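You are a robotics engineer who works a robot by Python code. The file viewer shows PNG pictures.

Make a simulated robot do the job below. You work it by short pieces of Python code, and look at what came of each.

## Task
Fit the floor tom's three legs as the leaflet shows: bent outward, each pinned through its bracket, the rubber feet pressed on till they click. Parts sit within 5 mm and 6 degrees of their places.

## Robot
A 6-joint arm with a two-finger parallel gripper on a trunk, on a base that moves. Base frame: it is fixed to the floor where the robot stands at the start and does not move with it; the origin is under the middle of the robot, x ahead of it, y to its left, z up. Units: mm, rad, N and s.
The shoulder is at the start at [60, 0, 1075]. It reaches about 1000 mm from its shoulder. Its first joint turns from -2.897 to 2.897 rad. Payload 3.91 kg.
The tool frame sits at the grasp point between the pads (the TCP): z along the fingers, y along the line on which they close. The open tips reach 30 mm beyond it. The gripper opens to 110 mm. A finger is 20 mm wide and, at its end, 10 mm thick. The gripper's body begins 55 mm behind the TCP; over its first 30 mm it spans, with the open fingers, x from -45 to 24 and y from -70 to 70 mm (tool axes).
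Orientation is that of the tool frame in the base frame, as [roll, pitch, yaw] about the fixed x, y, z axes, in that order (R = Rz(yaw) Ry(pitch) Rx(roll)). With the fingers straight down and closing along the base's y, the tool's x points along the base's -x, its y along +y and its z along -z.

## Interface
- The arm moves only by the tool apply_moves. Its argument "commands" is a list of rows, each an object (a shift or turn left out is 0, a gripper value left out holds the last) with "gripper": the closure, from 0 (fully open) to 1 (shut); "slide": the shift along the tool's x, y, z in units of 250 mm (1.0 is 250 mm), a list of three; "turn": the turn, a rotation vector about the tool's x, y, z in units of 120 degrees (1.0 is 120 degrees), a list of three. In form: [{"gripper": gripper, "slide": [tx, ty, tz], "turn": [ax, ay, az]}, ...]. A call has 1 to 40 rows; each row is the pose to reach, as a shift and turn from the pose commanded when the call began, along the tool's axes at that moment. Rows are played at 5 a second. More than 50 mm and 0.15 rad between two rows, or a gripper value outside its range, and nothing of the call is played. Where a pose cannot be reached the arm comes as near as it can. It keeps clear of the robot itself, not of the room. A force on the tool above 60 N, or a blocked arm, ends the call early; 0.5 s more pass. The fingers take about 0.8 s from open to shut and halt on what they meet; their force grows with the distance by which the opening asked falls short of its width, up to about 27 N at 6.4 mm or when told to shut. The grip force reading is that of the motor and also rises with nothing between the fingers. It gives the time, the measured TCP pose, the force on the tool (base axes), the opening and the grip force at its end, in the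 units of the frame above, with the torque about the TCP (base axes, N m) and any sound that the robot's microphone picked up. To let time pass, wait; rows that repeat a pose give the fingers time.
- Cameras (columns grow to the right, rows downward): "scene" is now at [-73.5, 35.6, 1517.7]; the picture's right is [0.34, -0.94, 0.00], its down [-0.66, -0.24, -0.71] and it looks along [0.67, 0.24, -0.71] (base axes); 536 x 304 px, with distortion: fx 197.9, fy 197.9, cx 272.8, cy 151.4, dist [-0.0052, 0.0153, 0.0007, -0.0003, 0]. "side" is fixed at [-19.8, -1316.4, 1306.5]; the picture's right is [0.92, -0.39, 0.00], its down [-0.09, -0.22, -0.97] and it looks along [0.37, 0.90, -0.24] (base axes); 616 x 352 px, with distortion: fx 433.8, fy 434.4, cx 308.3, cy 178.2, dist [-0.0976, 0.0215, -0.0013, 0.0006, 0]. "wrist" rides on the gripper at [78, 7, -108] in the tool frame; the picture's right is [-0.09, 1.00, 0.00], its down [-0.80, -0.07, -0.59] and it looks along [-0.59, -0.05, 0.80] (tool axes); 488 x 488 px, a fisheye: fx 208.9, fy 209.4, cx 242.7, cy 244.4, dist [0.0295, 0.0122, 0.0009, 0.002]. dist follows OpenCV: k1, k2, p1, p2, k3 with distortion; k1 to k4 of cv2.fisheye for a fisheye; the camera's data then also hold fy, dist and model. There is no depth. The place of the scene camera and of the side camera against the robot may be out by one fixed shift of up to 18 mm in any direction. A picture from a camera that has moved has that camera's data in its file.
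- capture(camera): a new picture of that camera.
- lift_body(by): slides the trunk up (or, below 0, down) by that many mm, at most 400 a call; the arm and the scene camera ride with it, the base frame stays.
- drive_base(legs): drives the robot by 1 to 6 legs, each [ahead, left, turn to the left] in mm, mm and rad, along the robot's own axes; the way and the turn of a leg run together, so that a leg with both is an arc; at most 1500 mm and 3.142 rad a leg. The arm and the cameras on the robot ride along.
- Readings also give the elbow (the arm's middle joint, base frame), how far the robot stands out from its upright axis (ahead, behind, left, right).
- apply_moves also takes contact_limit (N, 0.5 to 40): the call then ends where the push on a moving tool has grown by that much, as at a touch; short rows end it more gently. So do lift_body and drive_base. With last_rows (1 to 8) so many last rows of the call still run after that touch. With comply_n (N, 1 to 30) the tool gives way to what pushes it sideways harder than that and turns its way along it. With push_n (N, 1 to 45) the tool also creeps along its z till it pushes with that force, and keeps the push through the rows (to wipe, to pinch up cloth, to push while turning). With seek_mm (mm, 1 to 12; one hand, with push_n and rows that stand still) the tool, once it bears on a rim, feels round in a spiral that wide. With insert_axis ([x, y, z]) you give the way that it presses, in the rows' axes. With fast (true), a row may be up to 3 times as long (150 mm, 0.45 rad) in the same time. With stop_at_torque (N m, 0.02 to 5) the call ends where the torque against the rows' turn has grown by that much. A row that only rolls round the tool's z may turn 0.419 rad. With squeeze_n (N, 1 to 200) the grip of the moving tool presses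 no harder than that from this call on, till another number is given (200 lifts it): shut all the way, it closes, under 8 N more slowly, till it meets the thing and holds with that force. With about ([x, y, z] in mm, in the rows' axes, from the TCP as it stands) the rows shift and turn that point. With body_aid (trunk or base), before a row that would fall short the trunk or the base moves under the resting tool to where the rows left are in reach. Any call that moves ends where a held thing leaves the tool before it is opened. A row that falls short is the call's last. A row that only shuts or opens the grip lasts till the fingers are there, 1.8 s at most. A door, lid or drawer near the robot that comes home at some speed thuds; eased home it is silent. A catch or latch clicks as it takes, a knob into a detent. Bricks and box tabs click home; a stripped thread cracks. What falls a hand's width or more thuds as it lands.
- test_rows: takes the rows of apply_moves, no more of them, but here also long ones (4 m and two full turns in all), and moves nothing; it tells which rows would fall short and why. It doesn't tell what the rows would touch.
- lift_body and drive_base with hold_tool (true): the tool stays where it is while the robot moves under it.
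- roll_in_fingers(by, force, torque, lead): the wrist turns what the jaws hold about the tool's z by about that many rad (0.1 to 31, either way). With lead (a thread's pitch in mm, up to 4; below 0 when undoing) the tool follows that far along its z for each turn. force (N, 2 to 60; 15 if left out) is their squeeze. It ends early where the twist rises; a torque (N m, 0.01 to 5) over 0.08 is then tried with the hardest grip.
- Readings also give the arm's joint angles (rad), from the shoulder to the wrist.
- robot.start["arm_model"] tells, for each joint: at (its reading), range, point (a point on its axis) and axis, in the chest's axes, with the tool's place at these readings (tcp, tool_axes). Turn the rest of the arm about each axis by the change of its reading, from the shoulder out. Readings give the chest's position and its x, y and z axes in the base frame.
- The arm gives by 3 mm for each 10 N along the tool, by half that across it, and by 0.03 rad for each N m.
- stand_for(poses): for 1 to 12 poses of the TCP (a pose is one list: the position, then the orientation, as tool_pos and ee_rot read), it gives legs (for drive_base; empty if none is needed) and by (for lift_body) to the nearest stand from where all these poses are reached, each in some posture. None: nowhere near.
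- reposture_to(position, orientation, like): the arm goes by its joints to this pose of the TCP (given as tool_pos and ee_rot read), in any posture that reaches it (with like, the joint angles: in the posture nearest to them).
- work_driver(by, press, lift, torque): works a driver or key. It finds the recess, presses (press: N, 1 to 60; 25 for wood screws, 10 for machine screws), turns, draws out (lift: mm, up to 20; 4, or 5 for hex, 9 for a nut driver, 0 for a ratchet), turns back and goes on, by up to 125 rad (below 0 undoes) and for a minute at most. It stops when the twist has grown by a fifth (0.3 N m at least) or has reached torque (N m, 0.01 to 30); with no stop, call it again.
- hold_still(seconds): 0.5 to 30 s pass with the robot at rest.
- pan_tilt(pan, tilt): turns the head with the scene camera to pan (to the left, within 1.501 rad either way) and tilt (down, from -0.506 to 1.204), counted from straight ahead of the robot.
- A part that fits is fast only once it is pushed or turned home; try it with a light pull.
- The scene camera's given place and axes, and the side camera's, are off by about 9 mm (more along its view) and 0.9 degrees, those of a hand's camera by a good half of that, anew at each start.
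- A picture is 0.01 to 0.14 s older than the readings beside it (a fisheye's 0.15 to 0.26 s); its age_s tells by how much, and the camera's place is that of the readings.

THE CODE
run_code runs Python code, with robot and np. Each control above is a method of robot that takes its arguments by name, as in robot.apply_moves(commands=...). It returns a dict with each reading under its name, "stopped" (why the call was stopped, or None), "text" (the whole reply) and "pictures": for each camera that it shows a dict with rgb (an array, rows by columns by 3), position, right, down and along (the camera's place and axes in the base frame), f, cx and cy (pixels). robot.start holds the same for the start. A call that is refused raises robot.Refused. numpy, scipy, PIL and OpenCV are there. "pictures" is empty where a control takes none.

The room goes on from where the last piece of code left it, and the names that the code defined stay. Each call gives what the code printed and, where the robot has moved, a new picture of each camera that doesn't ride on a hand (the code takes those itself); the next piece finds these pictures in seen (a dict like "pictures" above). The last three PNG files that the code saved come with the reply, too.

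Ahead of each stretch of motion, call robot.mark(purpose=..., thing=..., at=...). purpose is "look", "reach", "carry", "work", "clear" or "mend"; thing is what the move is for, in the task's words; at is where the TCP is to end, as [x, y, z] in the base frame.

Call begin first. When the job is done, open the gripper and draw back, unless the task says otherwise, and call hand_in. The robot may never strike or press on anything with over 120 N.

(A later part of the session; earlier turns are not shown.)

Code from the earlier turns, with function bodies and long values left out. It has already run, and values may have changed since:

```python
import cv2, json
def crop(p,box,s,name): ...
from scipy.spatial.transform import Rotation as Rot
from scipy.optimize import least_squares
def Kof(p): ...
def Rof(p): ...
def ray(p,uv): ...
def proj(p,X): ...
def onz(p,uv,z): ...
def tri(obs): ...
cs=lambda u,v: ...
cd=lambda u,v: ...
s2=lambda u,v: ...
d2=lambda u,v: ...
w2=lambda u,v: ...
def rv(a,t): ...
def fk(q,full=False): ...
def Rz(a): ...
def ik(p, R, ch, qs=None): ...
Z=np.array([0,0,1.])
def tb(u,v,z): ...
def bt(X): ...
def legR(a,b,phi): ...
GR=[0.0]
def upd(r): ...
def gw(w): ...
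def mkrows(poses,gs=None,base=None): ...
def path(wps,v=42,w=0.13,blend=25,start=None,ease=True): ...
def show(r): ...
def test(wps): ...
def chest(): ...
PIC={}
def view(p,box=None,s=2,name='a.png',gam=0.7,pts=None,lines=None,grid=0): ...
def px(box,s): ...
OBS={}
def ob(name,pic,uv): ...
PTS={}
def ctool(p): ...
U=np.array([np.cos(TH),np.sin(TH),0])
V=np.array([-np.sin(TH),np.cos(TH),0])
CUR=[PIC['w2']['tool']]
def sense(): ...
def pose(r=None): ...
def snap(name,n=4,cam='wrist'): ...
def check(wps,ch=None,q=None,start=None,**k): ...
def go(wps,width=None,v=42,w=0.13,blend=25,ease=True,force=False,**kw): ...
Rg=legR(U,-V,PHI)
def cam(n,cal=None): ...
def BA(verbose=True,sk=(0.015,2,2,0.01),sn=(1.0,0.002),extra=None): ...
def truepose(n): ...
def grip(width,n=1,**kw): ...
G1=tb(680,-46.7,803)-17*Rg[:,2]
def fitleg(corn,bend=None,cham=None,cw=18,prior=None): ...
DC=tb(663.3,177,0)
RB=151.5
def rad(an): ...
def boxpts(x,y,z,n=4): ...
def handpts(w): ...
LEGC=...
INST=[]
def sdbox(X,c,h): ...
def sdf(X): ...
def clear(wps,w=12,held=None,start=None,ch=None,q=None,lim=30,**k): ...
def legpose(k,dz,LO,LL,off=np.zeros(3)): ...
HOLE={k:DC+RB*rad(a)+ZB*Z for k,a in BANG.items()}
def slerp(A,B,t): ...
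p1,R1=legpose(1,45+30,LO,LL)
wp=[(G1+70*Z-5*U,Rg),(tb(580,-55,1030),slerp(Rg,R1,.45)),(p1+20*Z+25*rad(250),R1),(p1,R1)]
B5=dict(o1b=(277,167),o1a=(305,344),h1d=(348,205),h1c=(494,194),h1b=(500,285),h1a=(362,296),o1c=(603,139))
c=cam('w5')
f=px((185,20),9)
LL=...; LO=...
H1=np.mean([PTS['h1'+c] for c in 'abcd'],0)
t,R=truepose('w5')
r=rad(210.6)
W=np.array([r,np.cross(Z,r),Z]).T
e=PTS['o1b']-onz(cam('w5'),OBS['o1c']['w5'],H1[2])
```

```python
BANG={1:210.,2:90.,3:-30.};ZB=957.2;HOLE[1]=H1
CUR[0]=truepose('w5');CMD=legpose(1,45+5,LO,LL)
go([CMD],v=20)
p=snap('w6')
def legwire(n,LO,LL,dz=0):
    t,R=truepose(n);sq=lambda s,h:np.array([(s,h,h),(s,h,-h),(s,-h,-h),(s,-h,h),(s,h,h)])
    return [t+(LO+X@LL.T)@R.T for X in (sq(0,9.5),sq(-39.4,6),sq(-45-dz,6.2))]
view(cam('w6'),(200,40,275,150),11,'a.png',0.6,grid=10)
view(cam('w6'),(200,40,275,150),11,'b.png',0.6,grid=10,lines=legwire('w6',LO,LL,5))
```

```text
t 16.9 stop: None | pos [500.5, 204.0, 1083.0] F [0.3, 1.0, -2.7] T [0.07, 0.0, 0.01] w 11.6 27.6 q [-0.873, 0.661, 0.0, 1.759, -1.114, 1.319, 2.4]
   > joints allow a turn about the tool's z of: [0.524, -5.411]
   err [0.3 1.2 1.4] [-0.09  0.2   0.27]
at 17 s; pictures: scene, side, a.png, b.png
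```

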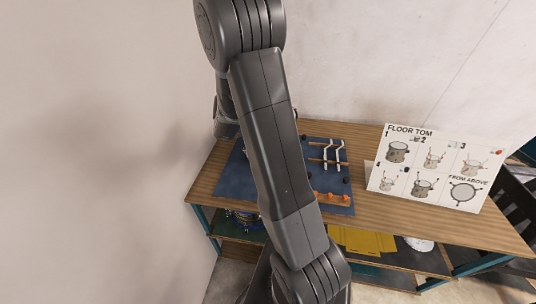

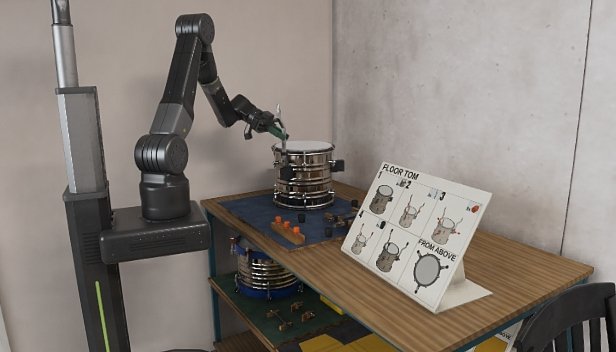

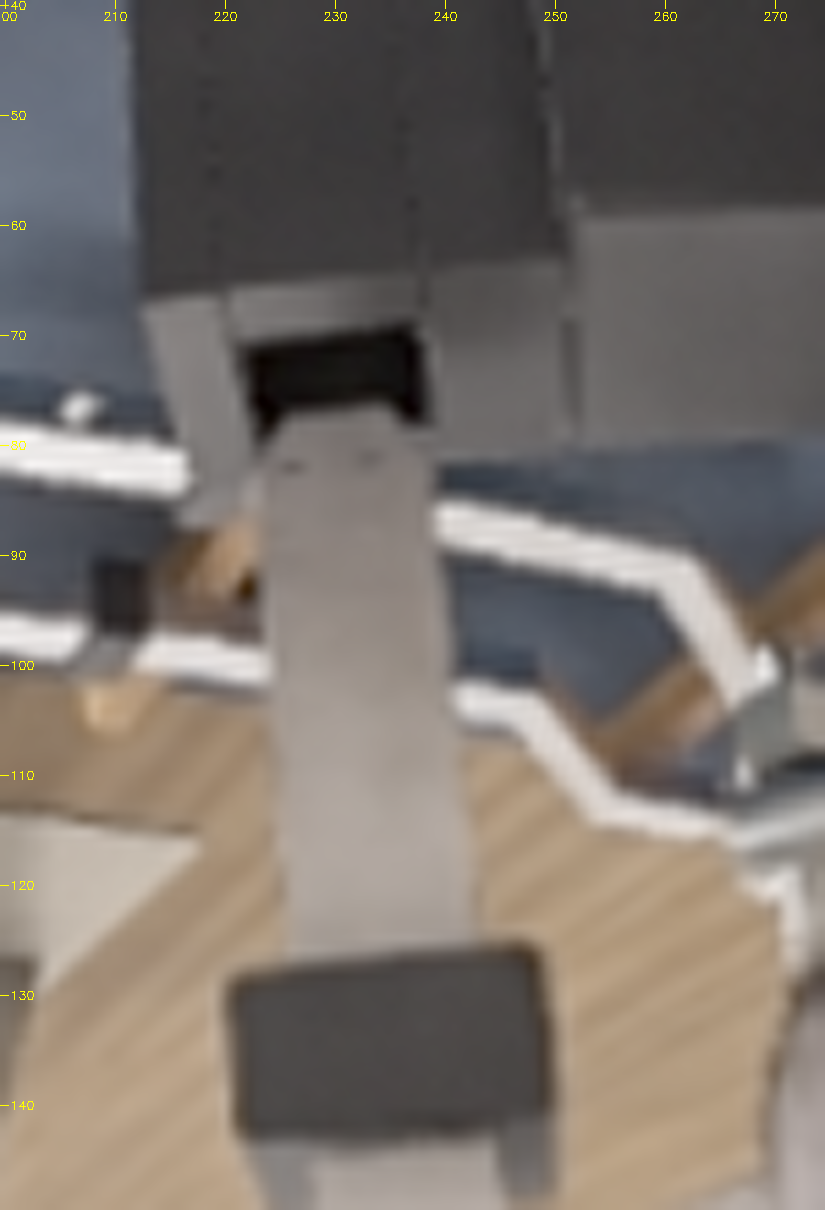

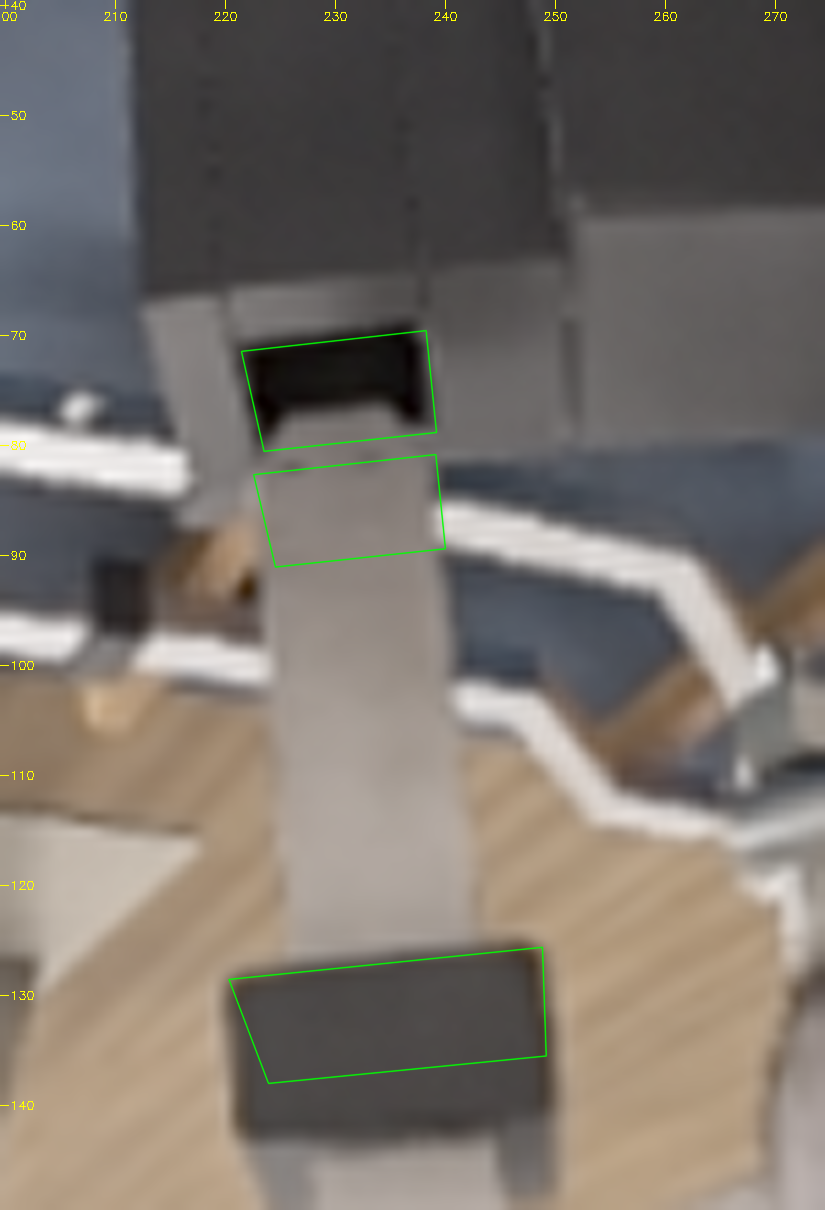

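```python
CUR[0]=CMD
robot.mark(purpose='carry',thing='first leg',at=legpose(1,0,LO,LL)[0].tolist())
CMD=legpose(1,-1.5,LO,LL,off=0.3*rad(210))
r=go([CMD],v=6,contact_limit=9)
p=snap('w7');view(cam('w7'),(180,50,300,170),9,'a.png',0.6,grid=10)
```

```text
t 20.1 stop: stopped in row 11: the force on the tool changed by as much as was asked; the commanded pose now lies on the row's line, as far along as the tool got | pos [497.9, 202.9, 1033.5] F [-1.0, 0.3, -0.7] T [0.08, 0.04, 0.01] w 11.6 27.0 q [-0.871, 0.754, 0.0, 1.791, -1.148, 1.267, 2.519]
   > joints allow a turn about the tool's z of: [0.349, -5.411]
   > stopped in row 11: the force on the tool changed by as much as was asked; the commanded pose now lies on the row's line, as far along as the tool got
   err [0.4 1.1 2. ] [-0.09 -0.03  0.24]
at 20 s; pictures: scene, side, a.png
```

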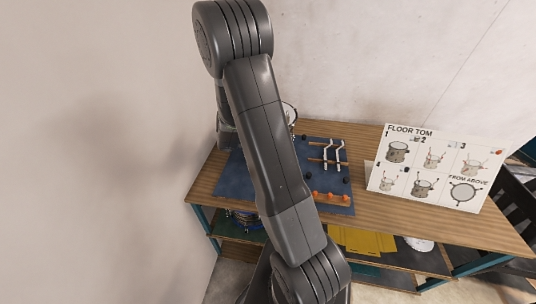

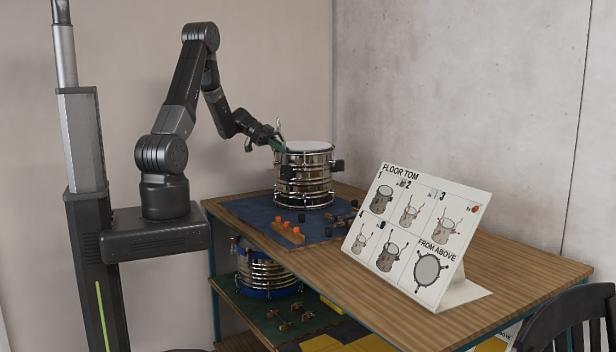

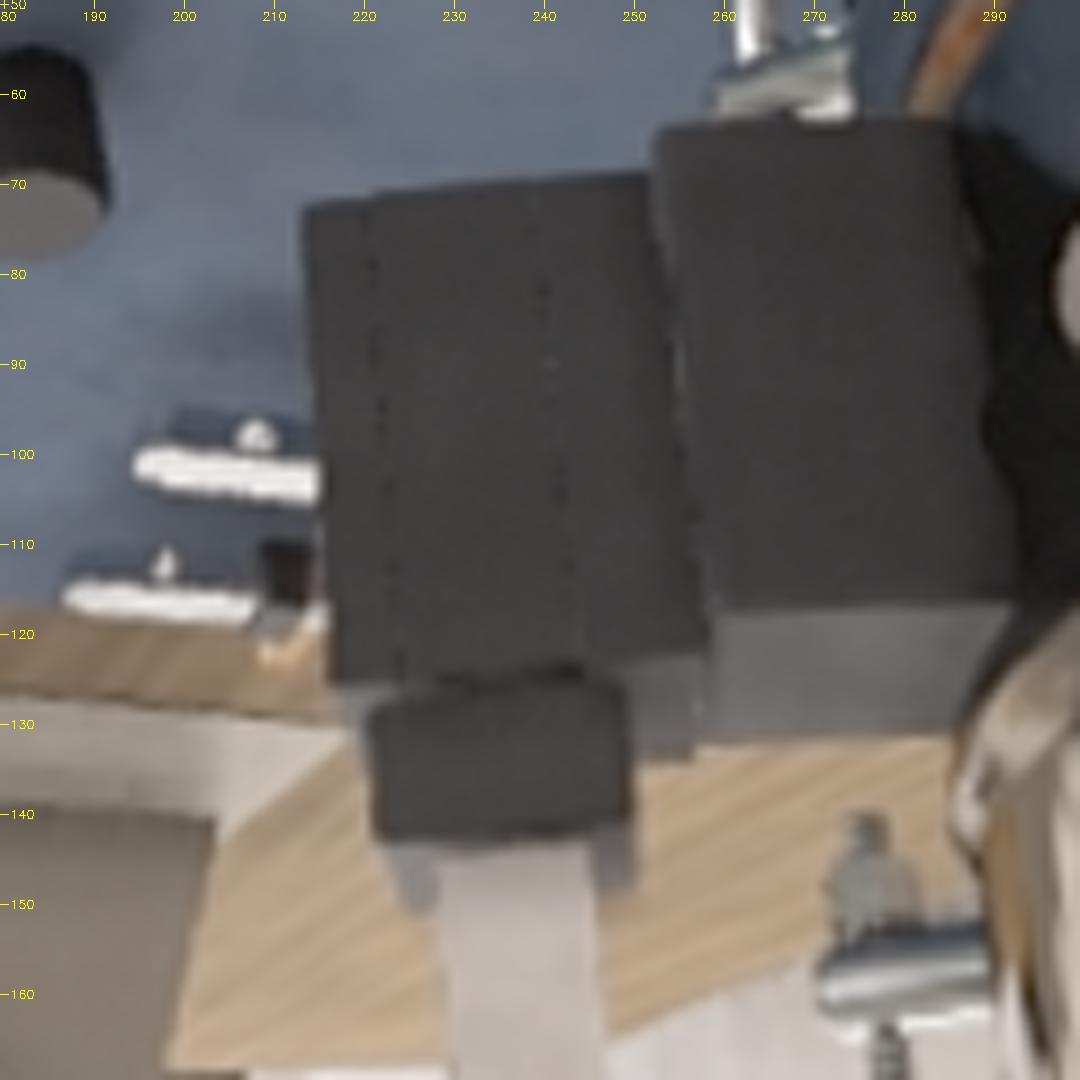

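```python
f=px((180,50),9);ob('o1b','w7',f(330,684));ob('o1c','w7',f(703,652))
f=px((200,40),11)
for n,uv in dict(o1b=(141,300),o1c=(563,256),h1d=(237,344),h1c=(421,322)).items(): ob(n,'w6',f(*uv))
BA(False)
H1=np.mean([PTS['h1'+c] for c in 'abcd'],0);HOLE[1]=H1
c=cam('w7');f=px((180,50),9);r=rad(210);tt=np.cross(Z,r)
def onplane(c,uv,p0,n):
    d=ray(c,uv);o=np.array(c['position']);return o+d*((p0-o)@n)/(d@n)
print('bracket bottom',(onplane(c,f(301,204),H1-12*tt,tt)-H1)@np.array([r,tt,Z]).T)
# drum centre from the white head's edge
E=[]
for n,seed in (('w1',(300,260)),('w2',(440,180)),('w5',(380,100)),('w7',None)):
    if seed is None: continue
    a=PIC[n]['av'].mean(2)
    c=cam(n)
    for an in np.arange(0,360,4):
        X=DC+1019*Z+np.outer(np.linspace(92,116,97),rad(an));uv=proj(c,X)
        if uv.min()<3 or uv.max()>484 or np.linalg.norm(uv-244,axis=1).max()>240 or uv[:,1].max()>272: continue
        g=cv2.remap(a.astype(np.float32),uv[:,0:1].astype(np.float32),uv[:,1:2].astype(np.float32),cv2.INTER_LINEAR).ravel()
        if g[0]>150 and g.min()<90:
            i=np.argmax(g<125);E.append((n,uv[i]))
def res(x): return [np.linalg.norm((onz(CC[n],uv,x[2])-x[:3])[:2])-x[3] for n,uv in E]
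CC={n:cam(n) for n in('w1','w2','w5')}
s=least_squares(res,np.r_[DC[:2],1019,105],loss='cauchy',f_scale=.5);print(len(E),bt(s.x[:3]),s.x[3],np.median(np.abs(s.fun)))
d=H1-s.x[:3];print(np.linalg.norm(d[:2]),np.degrees(np.arctan2(d@V,d@U)))
def downR(az,tilt=0):
    # tool x toward azimuth az (table frame, deg); tilt leans the fingers away from the camera side
    h=rad(az);t=np.radians(tilt);z=-np.cos(t)*Z-np.sin(t)*h;x=np.cos(t)*h-np.sin(t)*Z
    return np.array([x,np.cross(z,x),z]).T
p0,R0_=pose();Rt=downR(210);T1=H1+31.5*rad(210)+(1118-ZB)*Z
wp=[(p0-50*R0_[:,2]+10*Z,R0_),(T1+70*Z-55*tt,slerp(R0_,Rt,.6)),(T1+78*Z,Rt)]
INST[:]=[1]
q=clear(wp,w=26)
T2=DC+(RB+31.5)*rad(90)+1118*Z
INST[:]=[]
clear([(T1,Rt),(T1+60*Z,Rt),(DC+200*rad(150)+1185*Z,downR(150)),(T2+62*Z,downR(90)),(T2,downR(90))],start=wp[-1],q=q)
```

```text
cost 31.768303613544564 n 139
w [-1.449 -1.118  0.928 -0.002 -0.002  0.009] [0.632 0.555 0.981 0.004 0.004 0.003] k [ 0.008 -0.566  0.946 -0.004] [0.004 1.104 1.027 0.002]
{'w0': array([-0.251,  0.117, -0.096,  0.   ,  0.001,  0.   ]), 'w1': array([ 0.052,  0.899,  0.061, -0.001,  0.001, -0.   ]), 'w2': array([ 1.33 ,  0.967, -1.553,  0.003, -0.002, -0.   ]), 'w3': array([-0.958, -0.209,  0.263, -0.002, -0.   , -0.   ]), 'w4': array([ 0.341, -1.097,  0.787, -0.   ,  0.   ,  0.   ]), 'w5': array([-0.202, -0.054,  0.16 ,  0.   , -0.   ,  0.001]), 'w6': array([-0.049, -0.277, -0.332, -0.   , -0.   , -0.   ]), 'w7': array([-0.181, -0.291,  0.532, -0.   ,  0.   ,  0.   ])}
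bracket bottom [ 11.624 -12.    -44.643]
49 [ 663.563  176.497 1019.644] 114.29972239690409 0.2571779898584765
150.7378839296158 -150.53332629980815
rows 18 margin 0.5 step 0.21 q [-0.528  0.346  0.     1.353 -0.001  1.442 -0.168] {('fing', 'drum'): (1.2, 0), ('fing', 'leg1'): (4.6, 0), ('body', 'drum'): (25.1, 0)}
rows 22 margin 0.24 step 0.18 q [-0.814  1.021  0.     0.466 -0.001  1.655  2.213] {}
at 20 s; pictures: none, as the robot has not moved
```

```python
DC=np.r_[s.x[:2],0];RB=150.7;BANG={1:209.6,2:89.6,3:-30.4};ZB=H1[2]
HOLE={k:DC+RB*rad(a)+ZB*Z for k,a in BANG.items()};HOLE[1]=H1
Rt=downR(BANG[1]);T1=H1+31.5*rad(BANG[1])+(1118-ZB)*Z
robot.mark(purpose='reach',thing='first leg, regripped from above for the bracket by the wall',at=T1.tolist())
grip(22)
p0,R0_=pose()
wp=[(p0-50*R0_[:,2]+10*Z,R0_),(T1+70*Z-55*tt,slerp(R0_,Rt,.6)),(T1+74*Z,Rt)]
def go(wps,width=None,v=42,w=0.13,blend=25,ease=True,force=False,wfrom=0,**kw):
    ps=path(wps,v,w,blend,ease=ease);gs=None
    tr=robot.test_rows(commands=mkrows(ps[::-1][::1+len(ps)//41][::-1]))['text']
    if 'every row is in reach' not in tr:
        print(tr)
        if not force: raise RuntimeError('not moved')
    if width is not None: gs=GR[0]+(gw(width)-GR[0])*np.clip((np.arange(1,len(ps)+1)-wfrom)/max(1,min(5,(len(ps)-wfrom)*0.6)),0,1);GR[0]=gw(width)
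    base=None
    for i in range(0,len(ps),40):
        r=upd(robot.apply_moves(commands=mkrows(ps[i:i+40],None if gs is None else np.clip(gs[i:i+40],0,1),base),**kw));base=ps[i:i+40][-1]
        if r['stopped']: break
    sense();show(r);p,R=pose();print('   err',(p-wps[-1][0]).round(1),np.degrees(Rot.from_matrix(R@wps[-1][1].T).as_rotvec()).round(2))
    return r
go(wp,width=40,wfrom=6)
def legmodel(k):
    r=rad(BANG[k]);W=np.array([Z,r,np.cross(Z,r)]);sq=lambda s,b,h:np.array([(s,b+h,h),(s,b+h,-h),(s,b-h,-h),(s,b-h,h),(s,b+h,h)])
    a=np.linspace(0,2*np.pi,20)
    return [HOLE[k]+X@W for X in (sq(11.5,0,9.5),sq(168.5,34.5,6),np.c_[188+0*a,34.5+4*np.cos(a),4*np.sin(a)])]
p=snap('w8');view(cam('w8'),s=2.4,pts=list(PTS.values()))
view(cam('w8'),(195,130,295,250),10,'b.png',0.6,grid=10,lines=legmodel(1))
```

```text
t 20.9 stop: None | pos [497.8, 203.3, 1033.3] F [-1.1, 0.5, 0.9] T [0.01, -0.02, -0.01] w 21.7 0.1 q [-0.873, 0.754, 0.0, 1.789, -1.148, 1.267, 2.517]
   > mean force: [-0.2, -0.3, 0.09]
   > joints allow a turn about the tool's z of: [0.349, -5.411]
t 24.9 stop: None | pos [482.6, 170.4, 1192.6] F [0.1, -0.6, 0.0] T [0.02, 0.01, 0.0] w 39.5 0.1 q [-0.524, 0.349, 0.0, 1.354, 0.005, 1.436, -0.164]
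   > joints allow a turn about the tool's z of: [3.142, -2.793]
   err [-0.  -1.   0.8] [ 0.31  0.   -0.05]
at 25 s; pictures: scene, side, a.png, b.png
```

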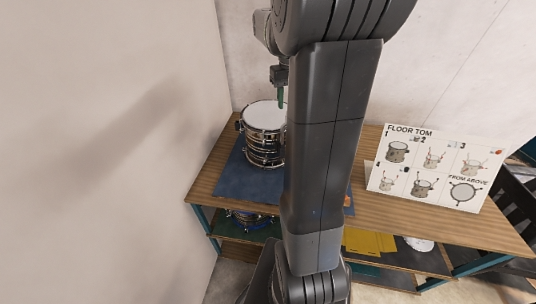

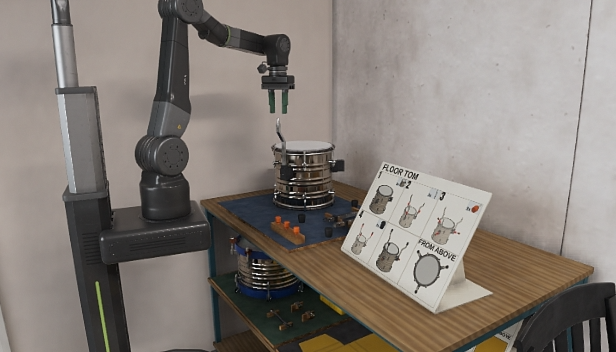

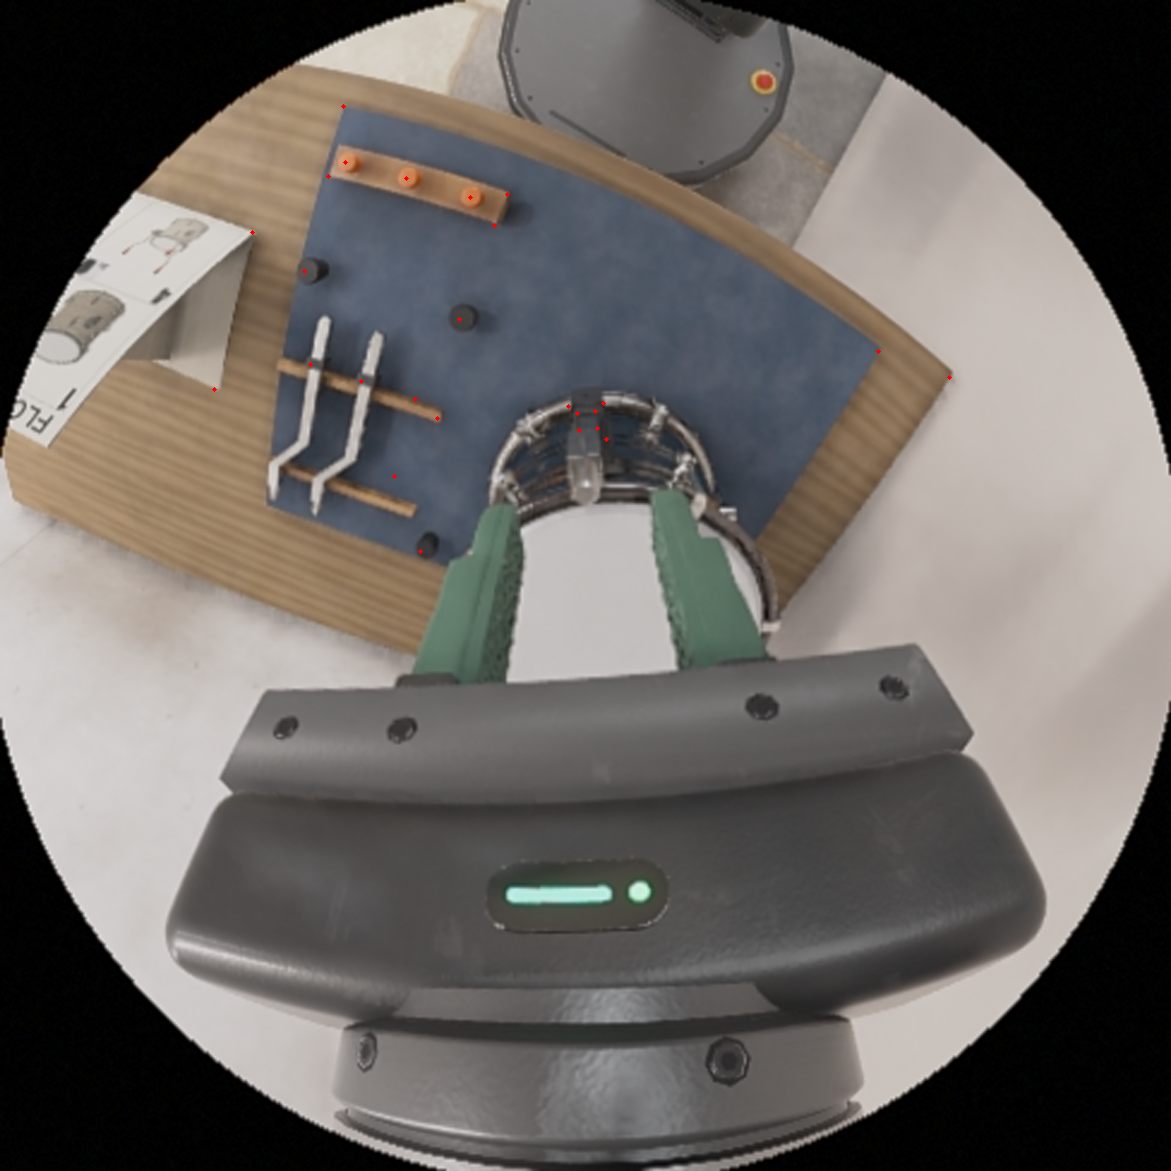

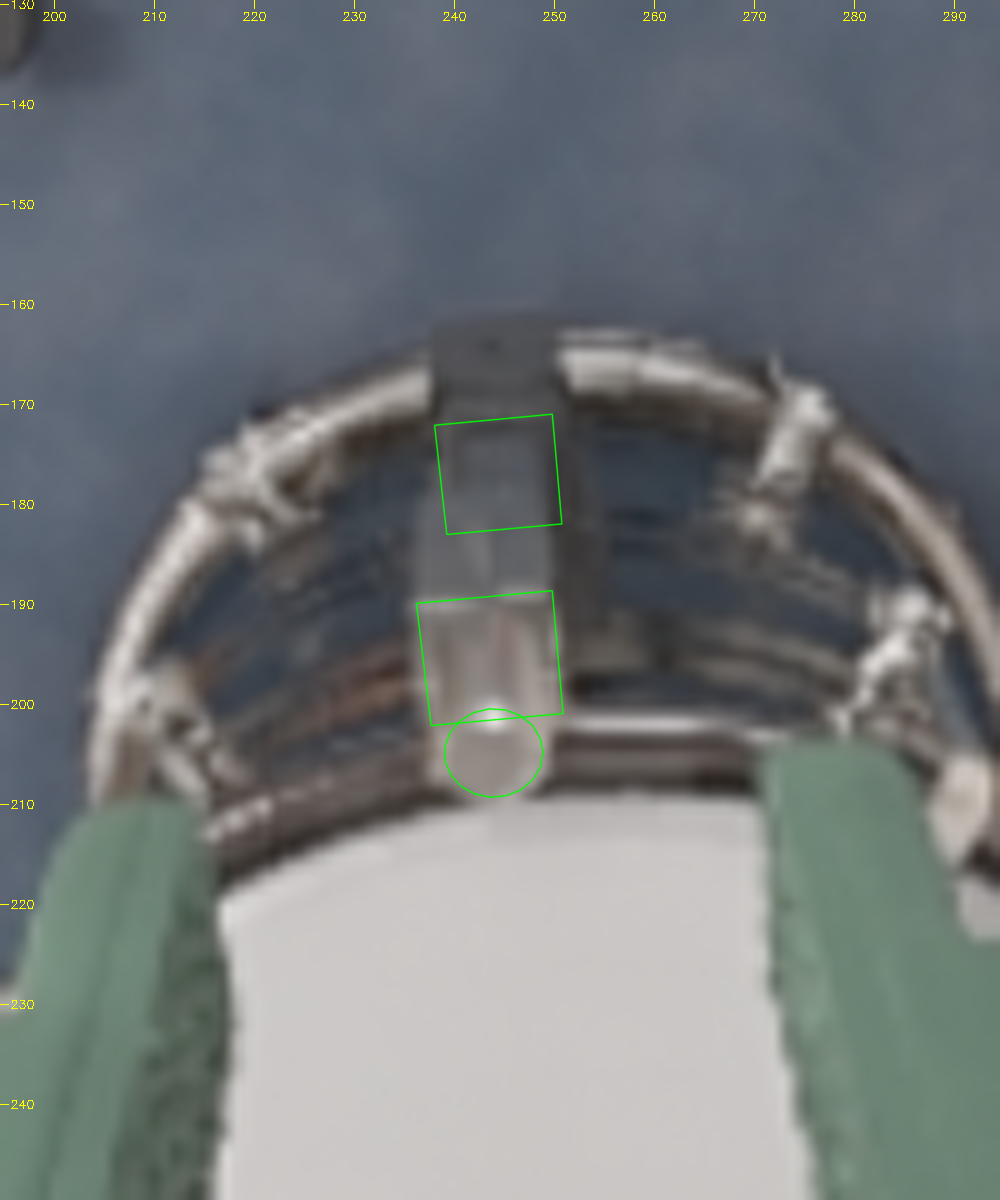

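```python
c=cam('w8');top=onz(c,px((195,130),10)(492,752),ZB+188);print((top-HOLE[1])@np.array([rad(BANG[1]),np.cross(Z,rad(BANG[1])),Z]).T)
tt=np.cross(Z,rad(BANG[1]));T1=T1+((top-HOLE[1])@tt)*tt
go([(T1,Rt)],v=30)
grip(0)
p=snap('w9');view(cam('w9'),(205,160,285,260),12,'b.png',0.55,grid=10,lines=legmodel(1))
```

```text
[ 34.593   0.089 188.   ]
t 26.3 stop: None | pos [483.8, 169.6, 1118.3] F [-0.1, 0.4, 0.3] T [-0.01, -0.02, 0.04] w 39.5 0.0 q [-0.527, 0.417, 0.0, 1.489, -0.005, 1.239, -0.155]
   > joints allow a turn about the tool's z of: [3.142, -2.793]
   err [ 2.  -0.7 -1. ] [-0.26  0.12 -0.11]
t 27.1 stop: None | pos [482.3, 171.7, 1117.6] F [-0.5, 0.2, -1.0] T [0.1, 0.07, 0.04] w 11.8 26.9 q [-0.527, 0.414, 0.0, 1.494, -0.003, 1.232, -0.157]
   > mean force: [-0.27, 0.12, -0.32]
   > joints allow a turn about the tool's z of: [3.142, -2.793]
at 27 s; pictures: scene, side, b.png
```

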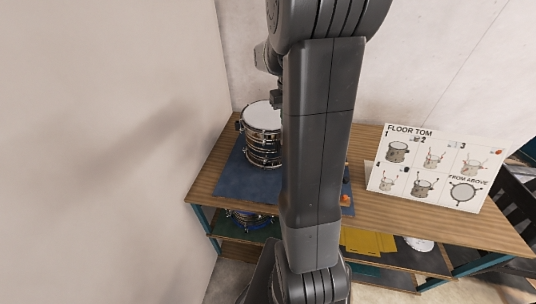

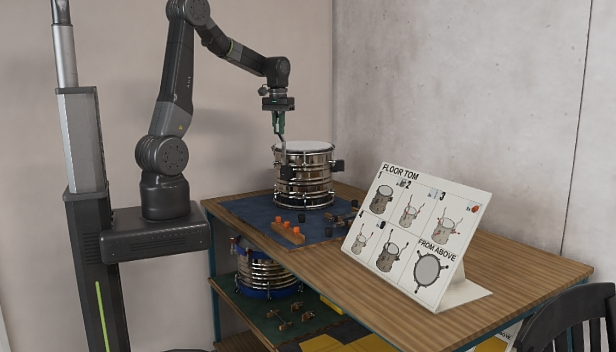

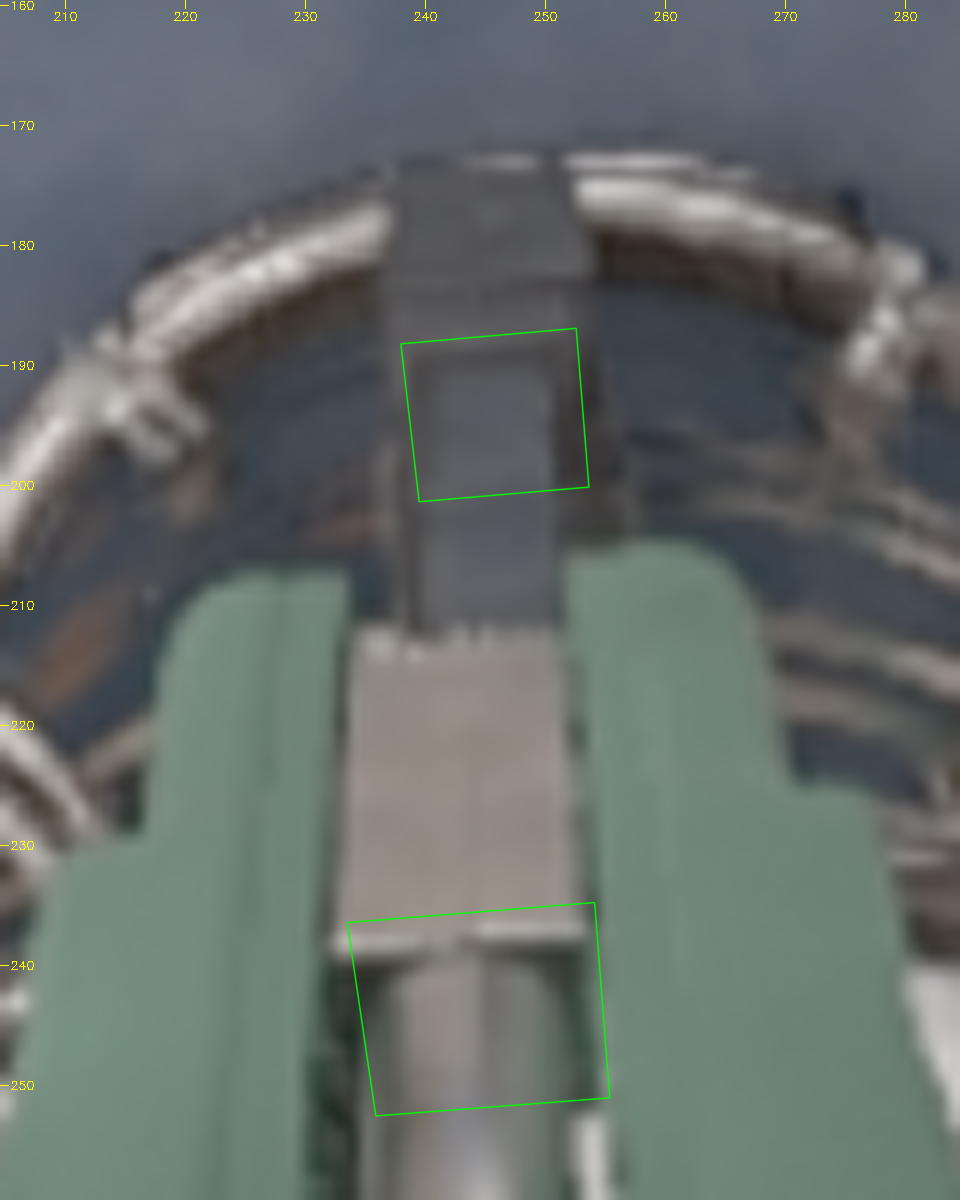

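```python
def rotk(P_,k0,k1):
    M=Rz(np.radians(BANG[k1]-BANG[k0]));return HOLE[k1]+M@(P_[0]-HOLE[k0]),M@P_[1]
pG,RG_=pose()
robot.mark(purpose='carry',thing='first leg',at=rotk((pG,RG_),1,2)[0].tolist())
r=go([(pG+57*Z,RG_)],v=8,contact_limit=12)
p=snap('w10');view(cam('w10'),(215,150,275,230),15,'a.png',0.55,grid=10)
if not r['stopped']:
    pa,Ra=pG+57*Z,RG_
    wp=[]
    for a,dr,dz in ((-20,15,12),(-60,20,15),(-100,15,12)):
        M=Rz(np.radians(a));wp.append((DC+M@(pa-DC)+dr*rad(BANG[1]+a)+dz*Z,M@Ra))
    CMD=rotk((pa,Ra),1,2);wp.append(CMD)
    r1=rad(BANG[1]);HELD=(HOLE[1]+LEGC@np.array([Z,r1,np.cross(Z,r1)])-pG)@RG_
    clear(wp,held=HELD)
```

```text
t 29.9 stop: None | pos [483.1, 170.7, 1173.0] F [0.1, -0.3, -1.0] T [-0.06, 0.03, 0.01] w 11.8 27.3 q [-0.531, 0.363, 0.0, 1.395, -0.007, 1.384, -0.154]
   > joints allow a turn about the tool's z of: [3.142, -2.793]
   err [ 1.2  1.2 -0.8] [-0.15 -0.06 -0.13]
rows 19 margin 0.18 step 0.18 q [-0.814  1.034  0.     0.281 -0.001  1.83   2.22 ] {('held', 'drum'): (23.9, 0), ('held', 'B1'): (12.7, 0), ('cam', 'wall'): (24.2, 15), ('held', 'B2'): (12.0, 18)}
at 30 s; pictures: scene, side, a.png
```

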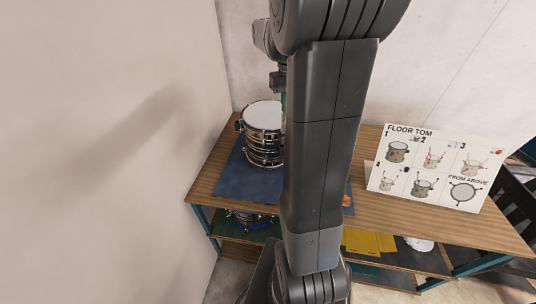

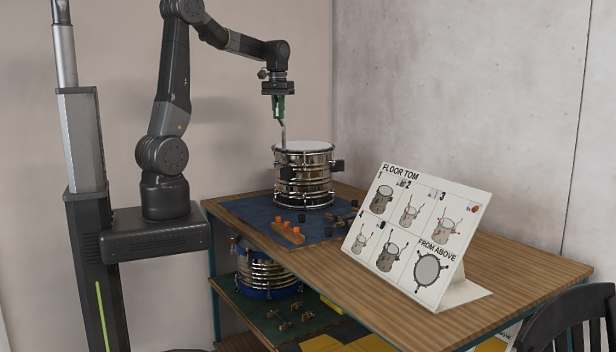

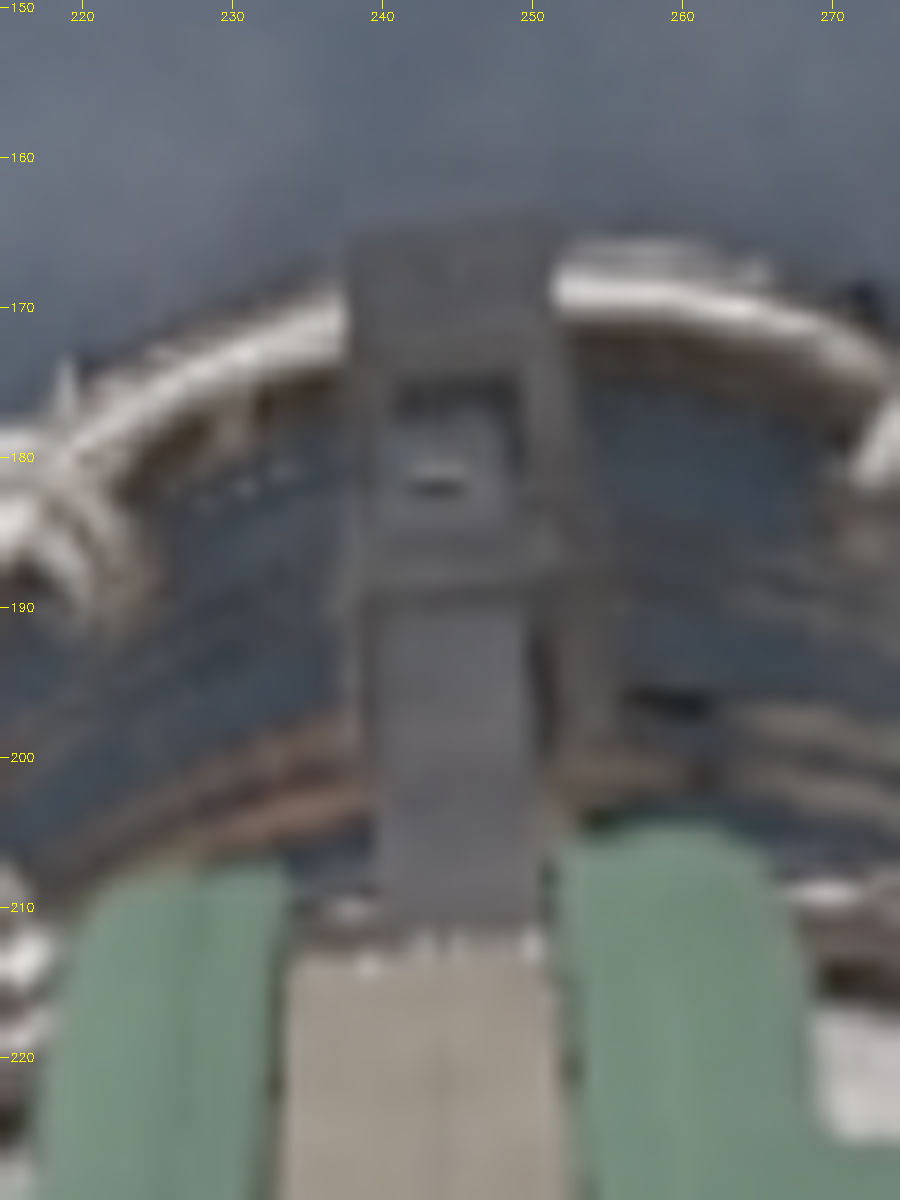

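```python
t,R=truepose('w1');c=cam('d1');f=px((240,40),9)
for uv,y in (((286,342),22),((300,396),22),((345,332),-8),((360,385),-8),((338,322),7),((682,260),-40),((592,537),-70),((575,600),-70),((338,580),70),((372,485),70),((475,832),-65),((283,785),55)):
    print(uv,(R.T@(onplane(c,f(*uv),t+y*R[:,1],R[:,1])-t)).round(0))
c=cam('w8');f=px((0,0),2.4)
print(bt(onz(c,[f(795,246),f(885,78)],0)),bt(onz(c,[f(951,377),f(860,510),f(790,605)],768)))
```

```text
(286, 342) [  95.   22. -129.]
(300, 396) [  81.   22. -112.]
(345, 332) [  87.   -8. -137.]
(360, 385) [  73.   -8. -121.]
(338, 322) [  84.    7. -143.]
(682, 260) [ -29.  -40. -218.]
(592, 537) [-14. -70. -94.]
(575, 600) [-17. -70. -68.]
(338, 580) [ 11.  70. -59.]
(372, 485) [  11.   70. -101.]
(475, 832) [-12. -65.  31.]
(283, 785) [12. 55. 31.]
[[ 146.748  507.171    0.   ]
 [-381.526  500.178    0.   ]] [[325.499 495.372 768.   ]
 [533.631 495.598 768.   ]
 [702.018 499.984 768.   ]]
at 30 s; pictures: none, as the robot has not moved
```

```python
wp=[]
for a,dr,dz in ((-20,15,12),(-60,20,15),(-95,12,10)):
    M=Rz(np.radians(a));wp.append((DC+M@(pa-DC)+dr*rad(BANG[1]+a)+dz*Z,M@Ra))
CMD=rotk((pa,Ra),1,2);wp.append(CMD)
go(wp)
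p=snap('w11',8);view(cam('w11'),s=2.2,pts=list(PTS.values()));view(cam('w11'),(215,150,275,230),15,'b.png',0.55,grid=10)
```

```text
t 34.3 stop: None | pos [594.3, 465.7, 1173.9] F [0.3, -0.5, -2.3] T [0.07, 0.01, -0.05] w 11.8 26.7 q [-0.81, 1.028, 0.0, 0.291, -0.002, 1.824, 2.217]
   > joints allow a turn about the tool's z of: [0.698, -5.236]
   err [ 0.6 -1.1 -1.4] [-0.11 -0.16  0.02]
at 34 s; pictures: scene, side, a.png, b.png
```

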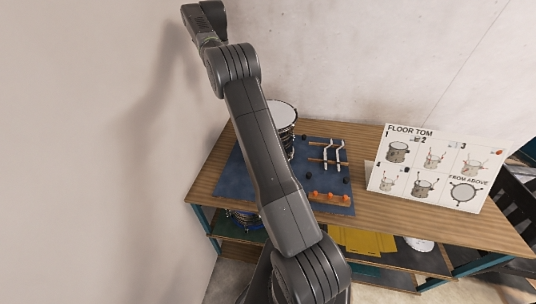

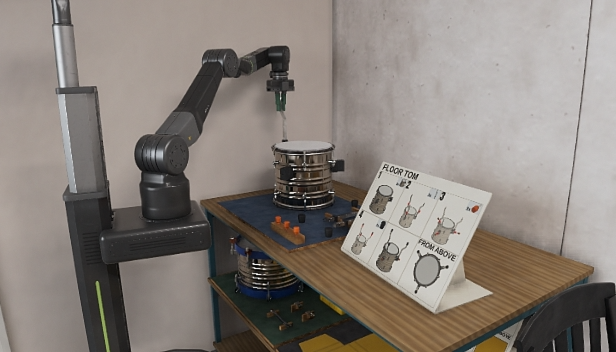

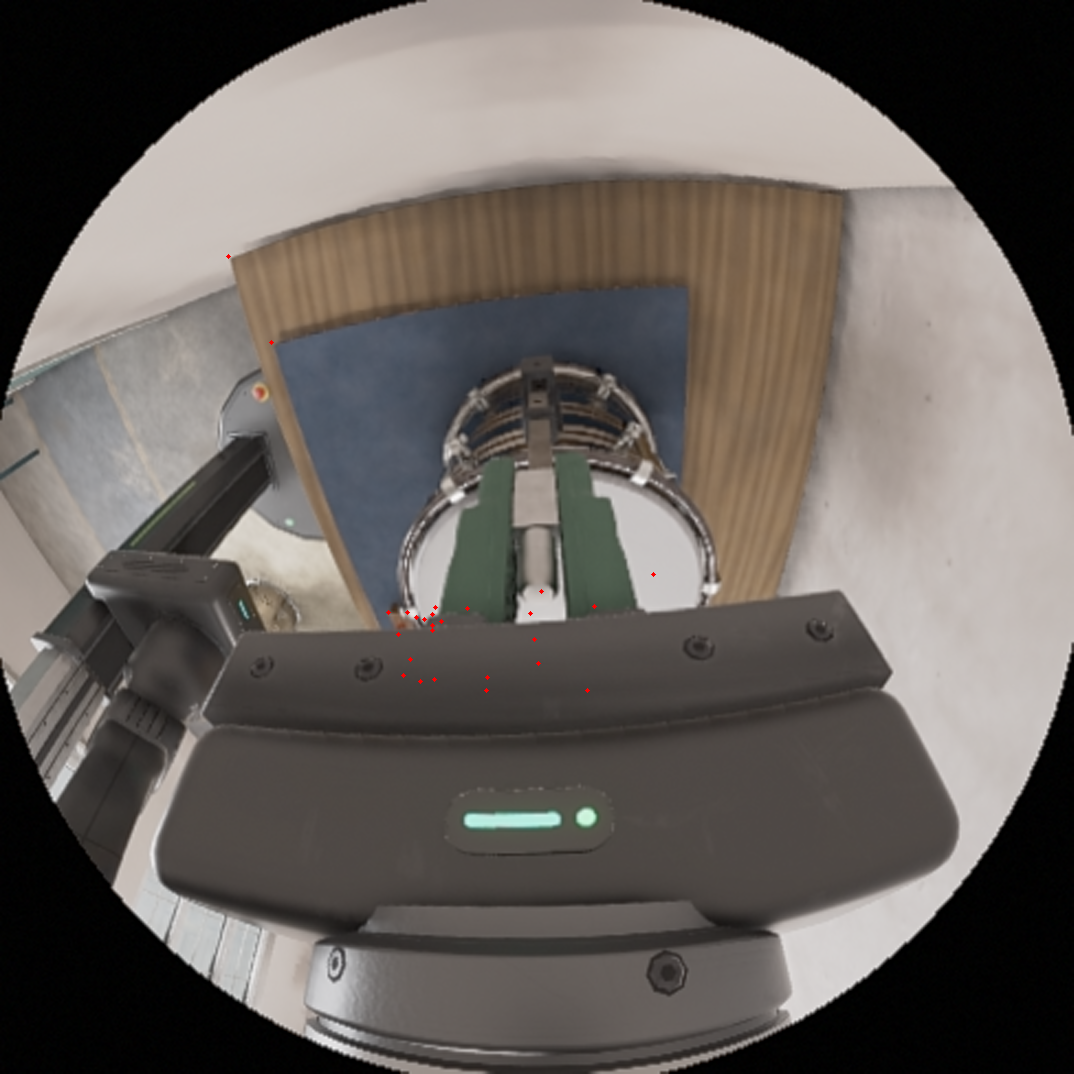

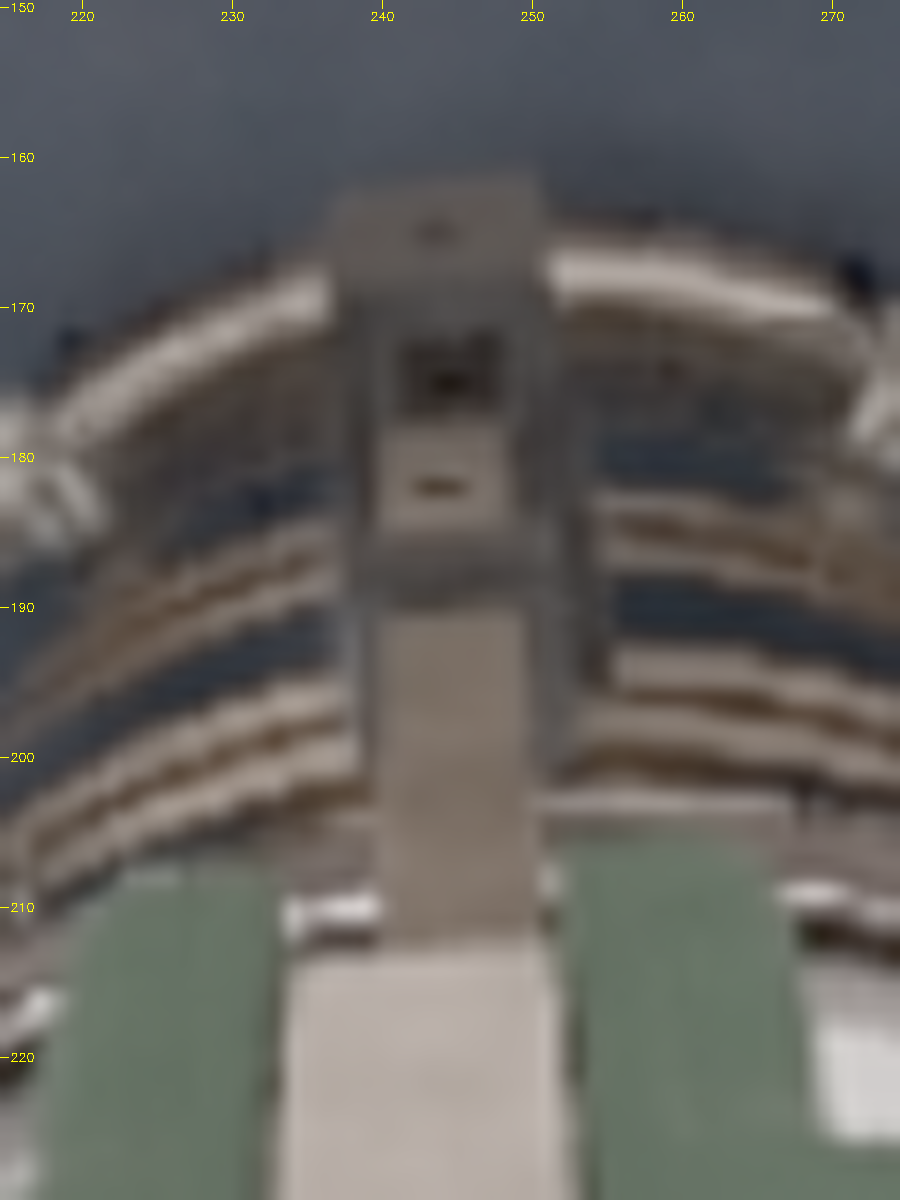

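```python
f=px((215,150),15)
def loc(X,k): r=rad(BANG[k]);return ((np.array(X)-HOLE[k])@np.array([r,np.cross(Z,r),Z]).T).round(1)
c=cam('w11')
print('hole outer corners',loc(onz(c,[f(393,336),f(503,328)],ZB),2),'pin hole',loc(onz(c,f(437,231),ZB-22),2),'bottom',loc(onz(c,[f(330,188),f(540,168)],ZB-44.5),2))
print('leg pin hole',loc(onz(c,f(437,483),ZB+56-22),2),'leg at collar top',loc(onz(c,f(453,610),ZB+56+11.5),2),'collar low',loc(onz(c,f(447,530),ZB+56),2))
c=cam('w10')
print('w10 hole outer corners',loc(onz(c,[f(395,380),f(520,371)],ZB),1),'bottom',loc(onz(c,[f(342,232),f(545,212)],ZB-44.5),1))
print('leg pin hole',loc(onz(c,f(437,483),ZB+56-22),1),'leg at collar top',loc(onz(c,f(453,610),ZB+56+11.5),1))
c=cam('w9');f9=px((205,160),12);print('w9 leg at collar top',loc(onz(c,f9(490,366),ZB+11.5),1),'o',loc(onz(c,[f9(385,290),f9(598,275)],ZB),1))
c=cam('w11');f2=px((0,0),2.2);print('table edge',bt(onz(c,[f2(232,260),f2(580,182),f2(843,194)],768)),'wall',bt(onz(c,[f2(235,287),f2(100,343)],0)))
print(loc(pose()[0],2),loc(pG,1),loc(PIC['w10']['tool'][0],1))
```

```text
hole outer corners [[ 9.3  5.2  0. ]
 [ 9.  -6.4  0. ]] pin hole [ 14.4  -0.2 -22. ] bottom [[ 14.9  12.2 -44.5]
 [ 14.9 -12.5 -44.5]]
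leg pin hole [ 4.3  1.3 34. ] leg at collar top [ 4.4  0.2 67.5] collar low [ 7.6  0.3 56. ]
w10 hole outer corners [[ 4.4  6.9  0. ]
 [ 4.1 -6.3  0. ]] bottom [[  9.5  13.1 -44.5]
 [  9.6 -11.  -44.5]]
leg pin hole [ 4.2  2.6 34. ] leg at collar top [ 4.2  1.3 67.5]
w9 leg at collar top [ 5.9  0.1 11.5] o [[ 11.7  11.2   0. ]
 [ 11.2 -12.6   0. ]]
table edge [[ 331.23   486.231  768.   ]
 [ 725.073  489.864  768.   ]
 [1024.291  492.249  768.   ]] wall [[-191.293  483.731    0.   ]
 [-830.411  487.476    0.   ]]
[ 30.6   0.2 218. ] [ 31.7   0.6 162.4] [ 30.    0.5 218.5]
at 34 s; pictures: none, as the robot has not moved
```

```python
r2=rad(BANG[2]);t2=np.cross(Z,r2)
p0,R0_=pose();d=4.6*r2-1.7*t2
r=go([(p0+d-5*Z,R0_),(p0+d-59*Z,R0_)],v=6,blend=0,contact_limit=8)
p=snap('w12',8);view(cam('w12'),(215,150,275,230),15,'b.png',0.55,grid=10);print(loc(pose()[0],2))
```

```text
t 37.2 stop: None | pos [594.8, 470.3, 1117.2] F [0.2, 1.6, 0.5] T [0.12, -0.05, 0.01] w 11.8 26.9 q [-0.815, 1.031, 0.0, 0.442, 0.0, 1.667, 2.222]
   > joints allow a turn about the tool's z of: [0.698, -5.236]
   err [-0.8  1.   1.8] [ 0.15  0.03 -0.02]
[ 36.3  -0.8 160.8]
at 37 s; pictures: scene, side, b.png
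```

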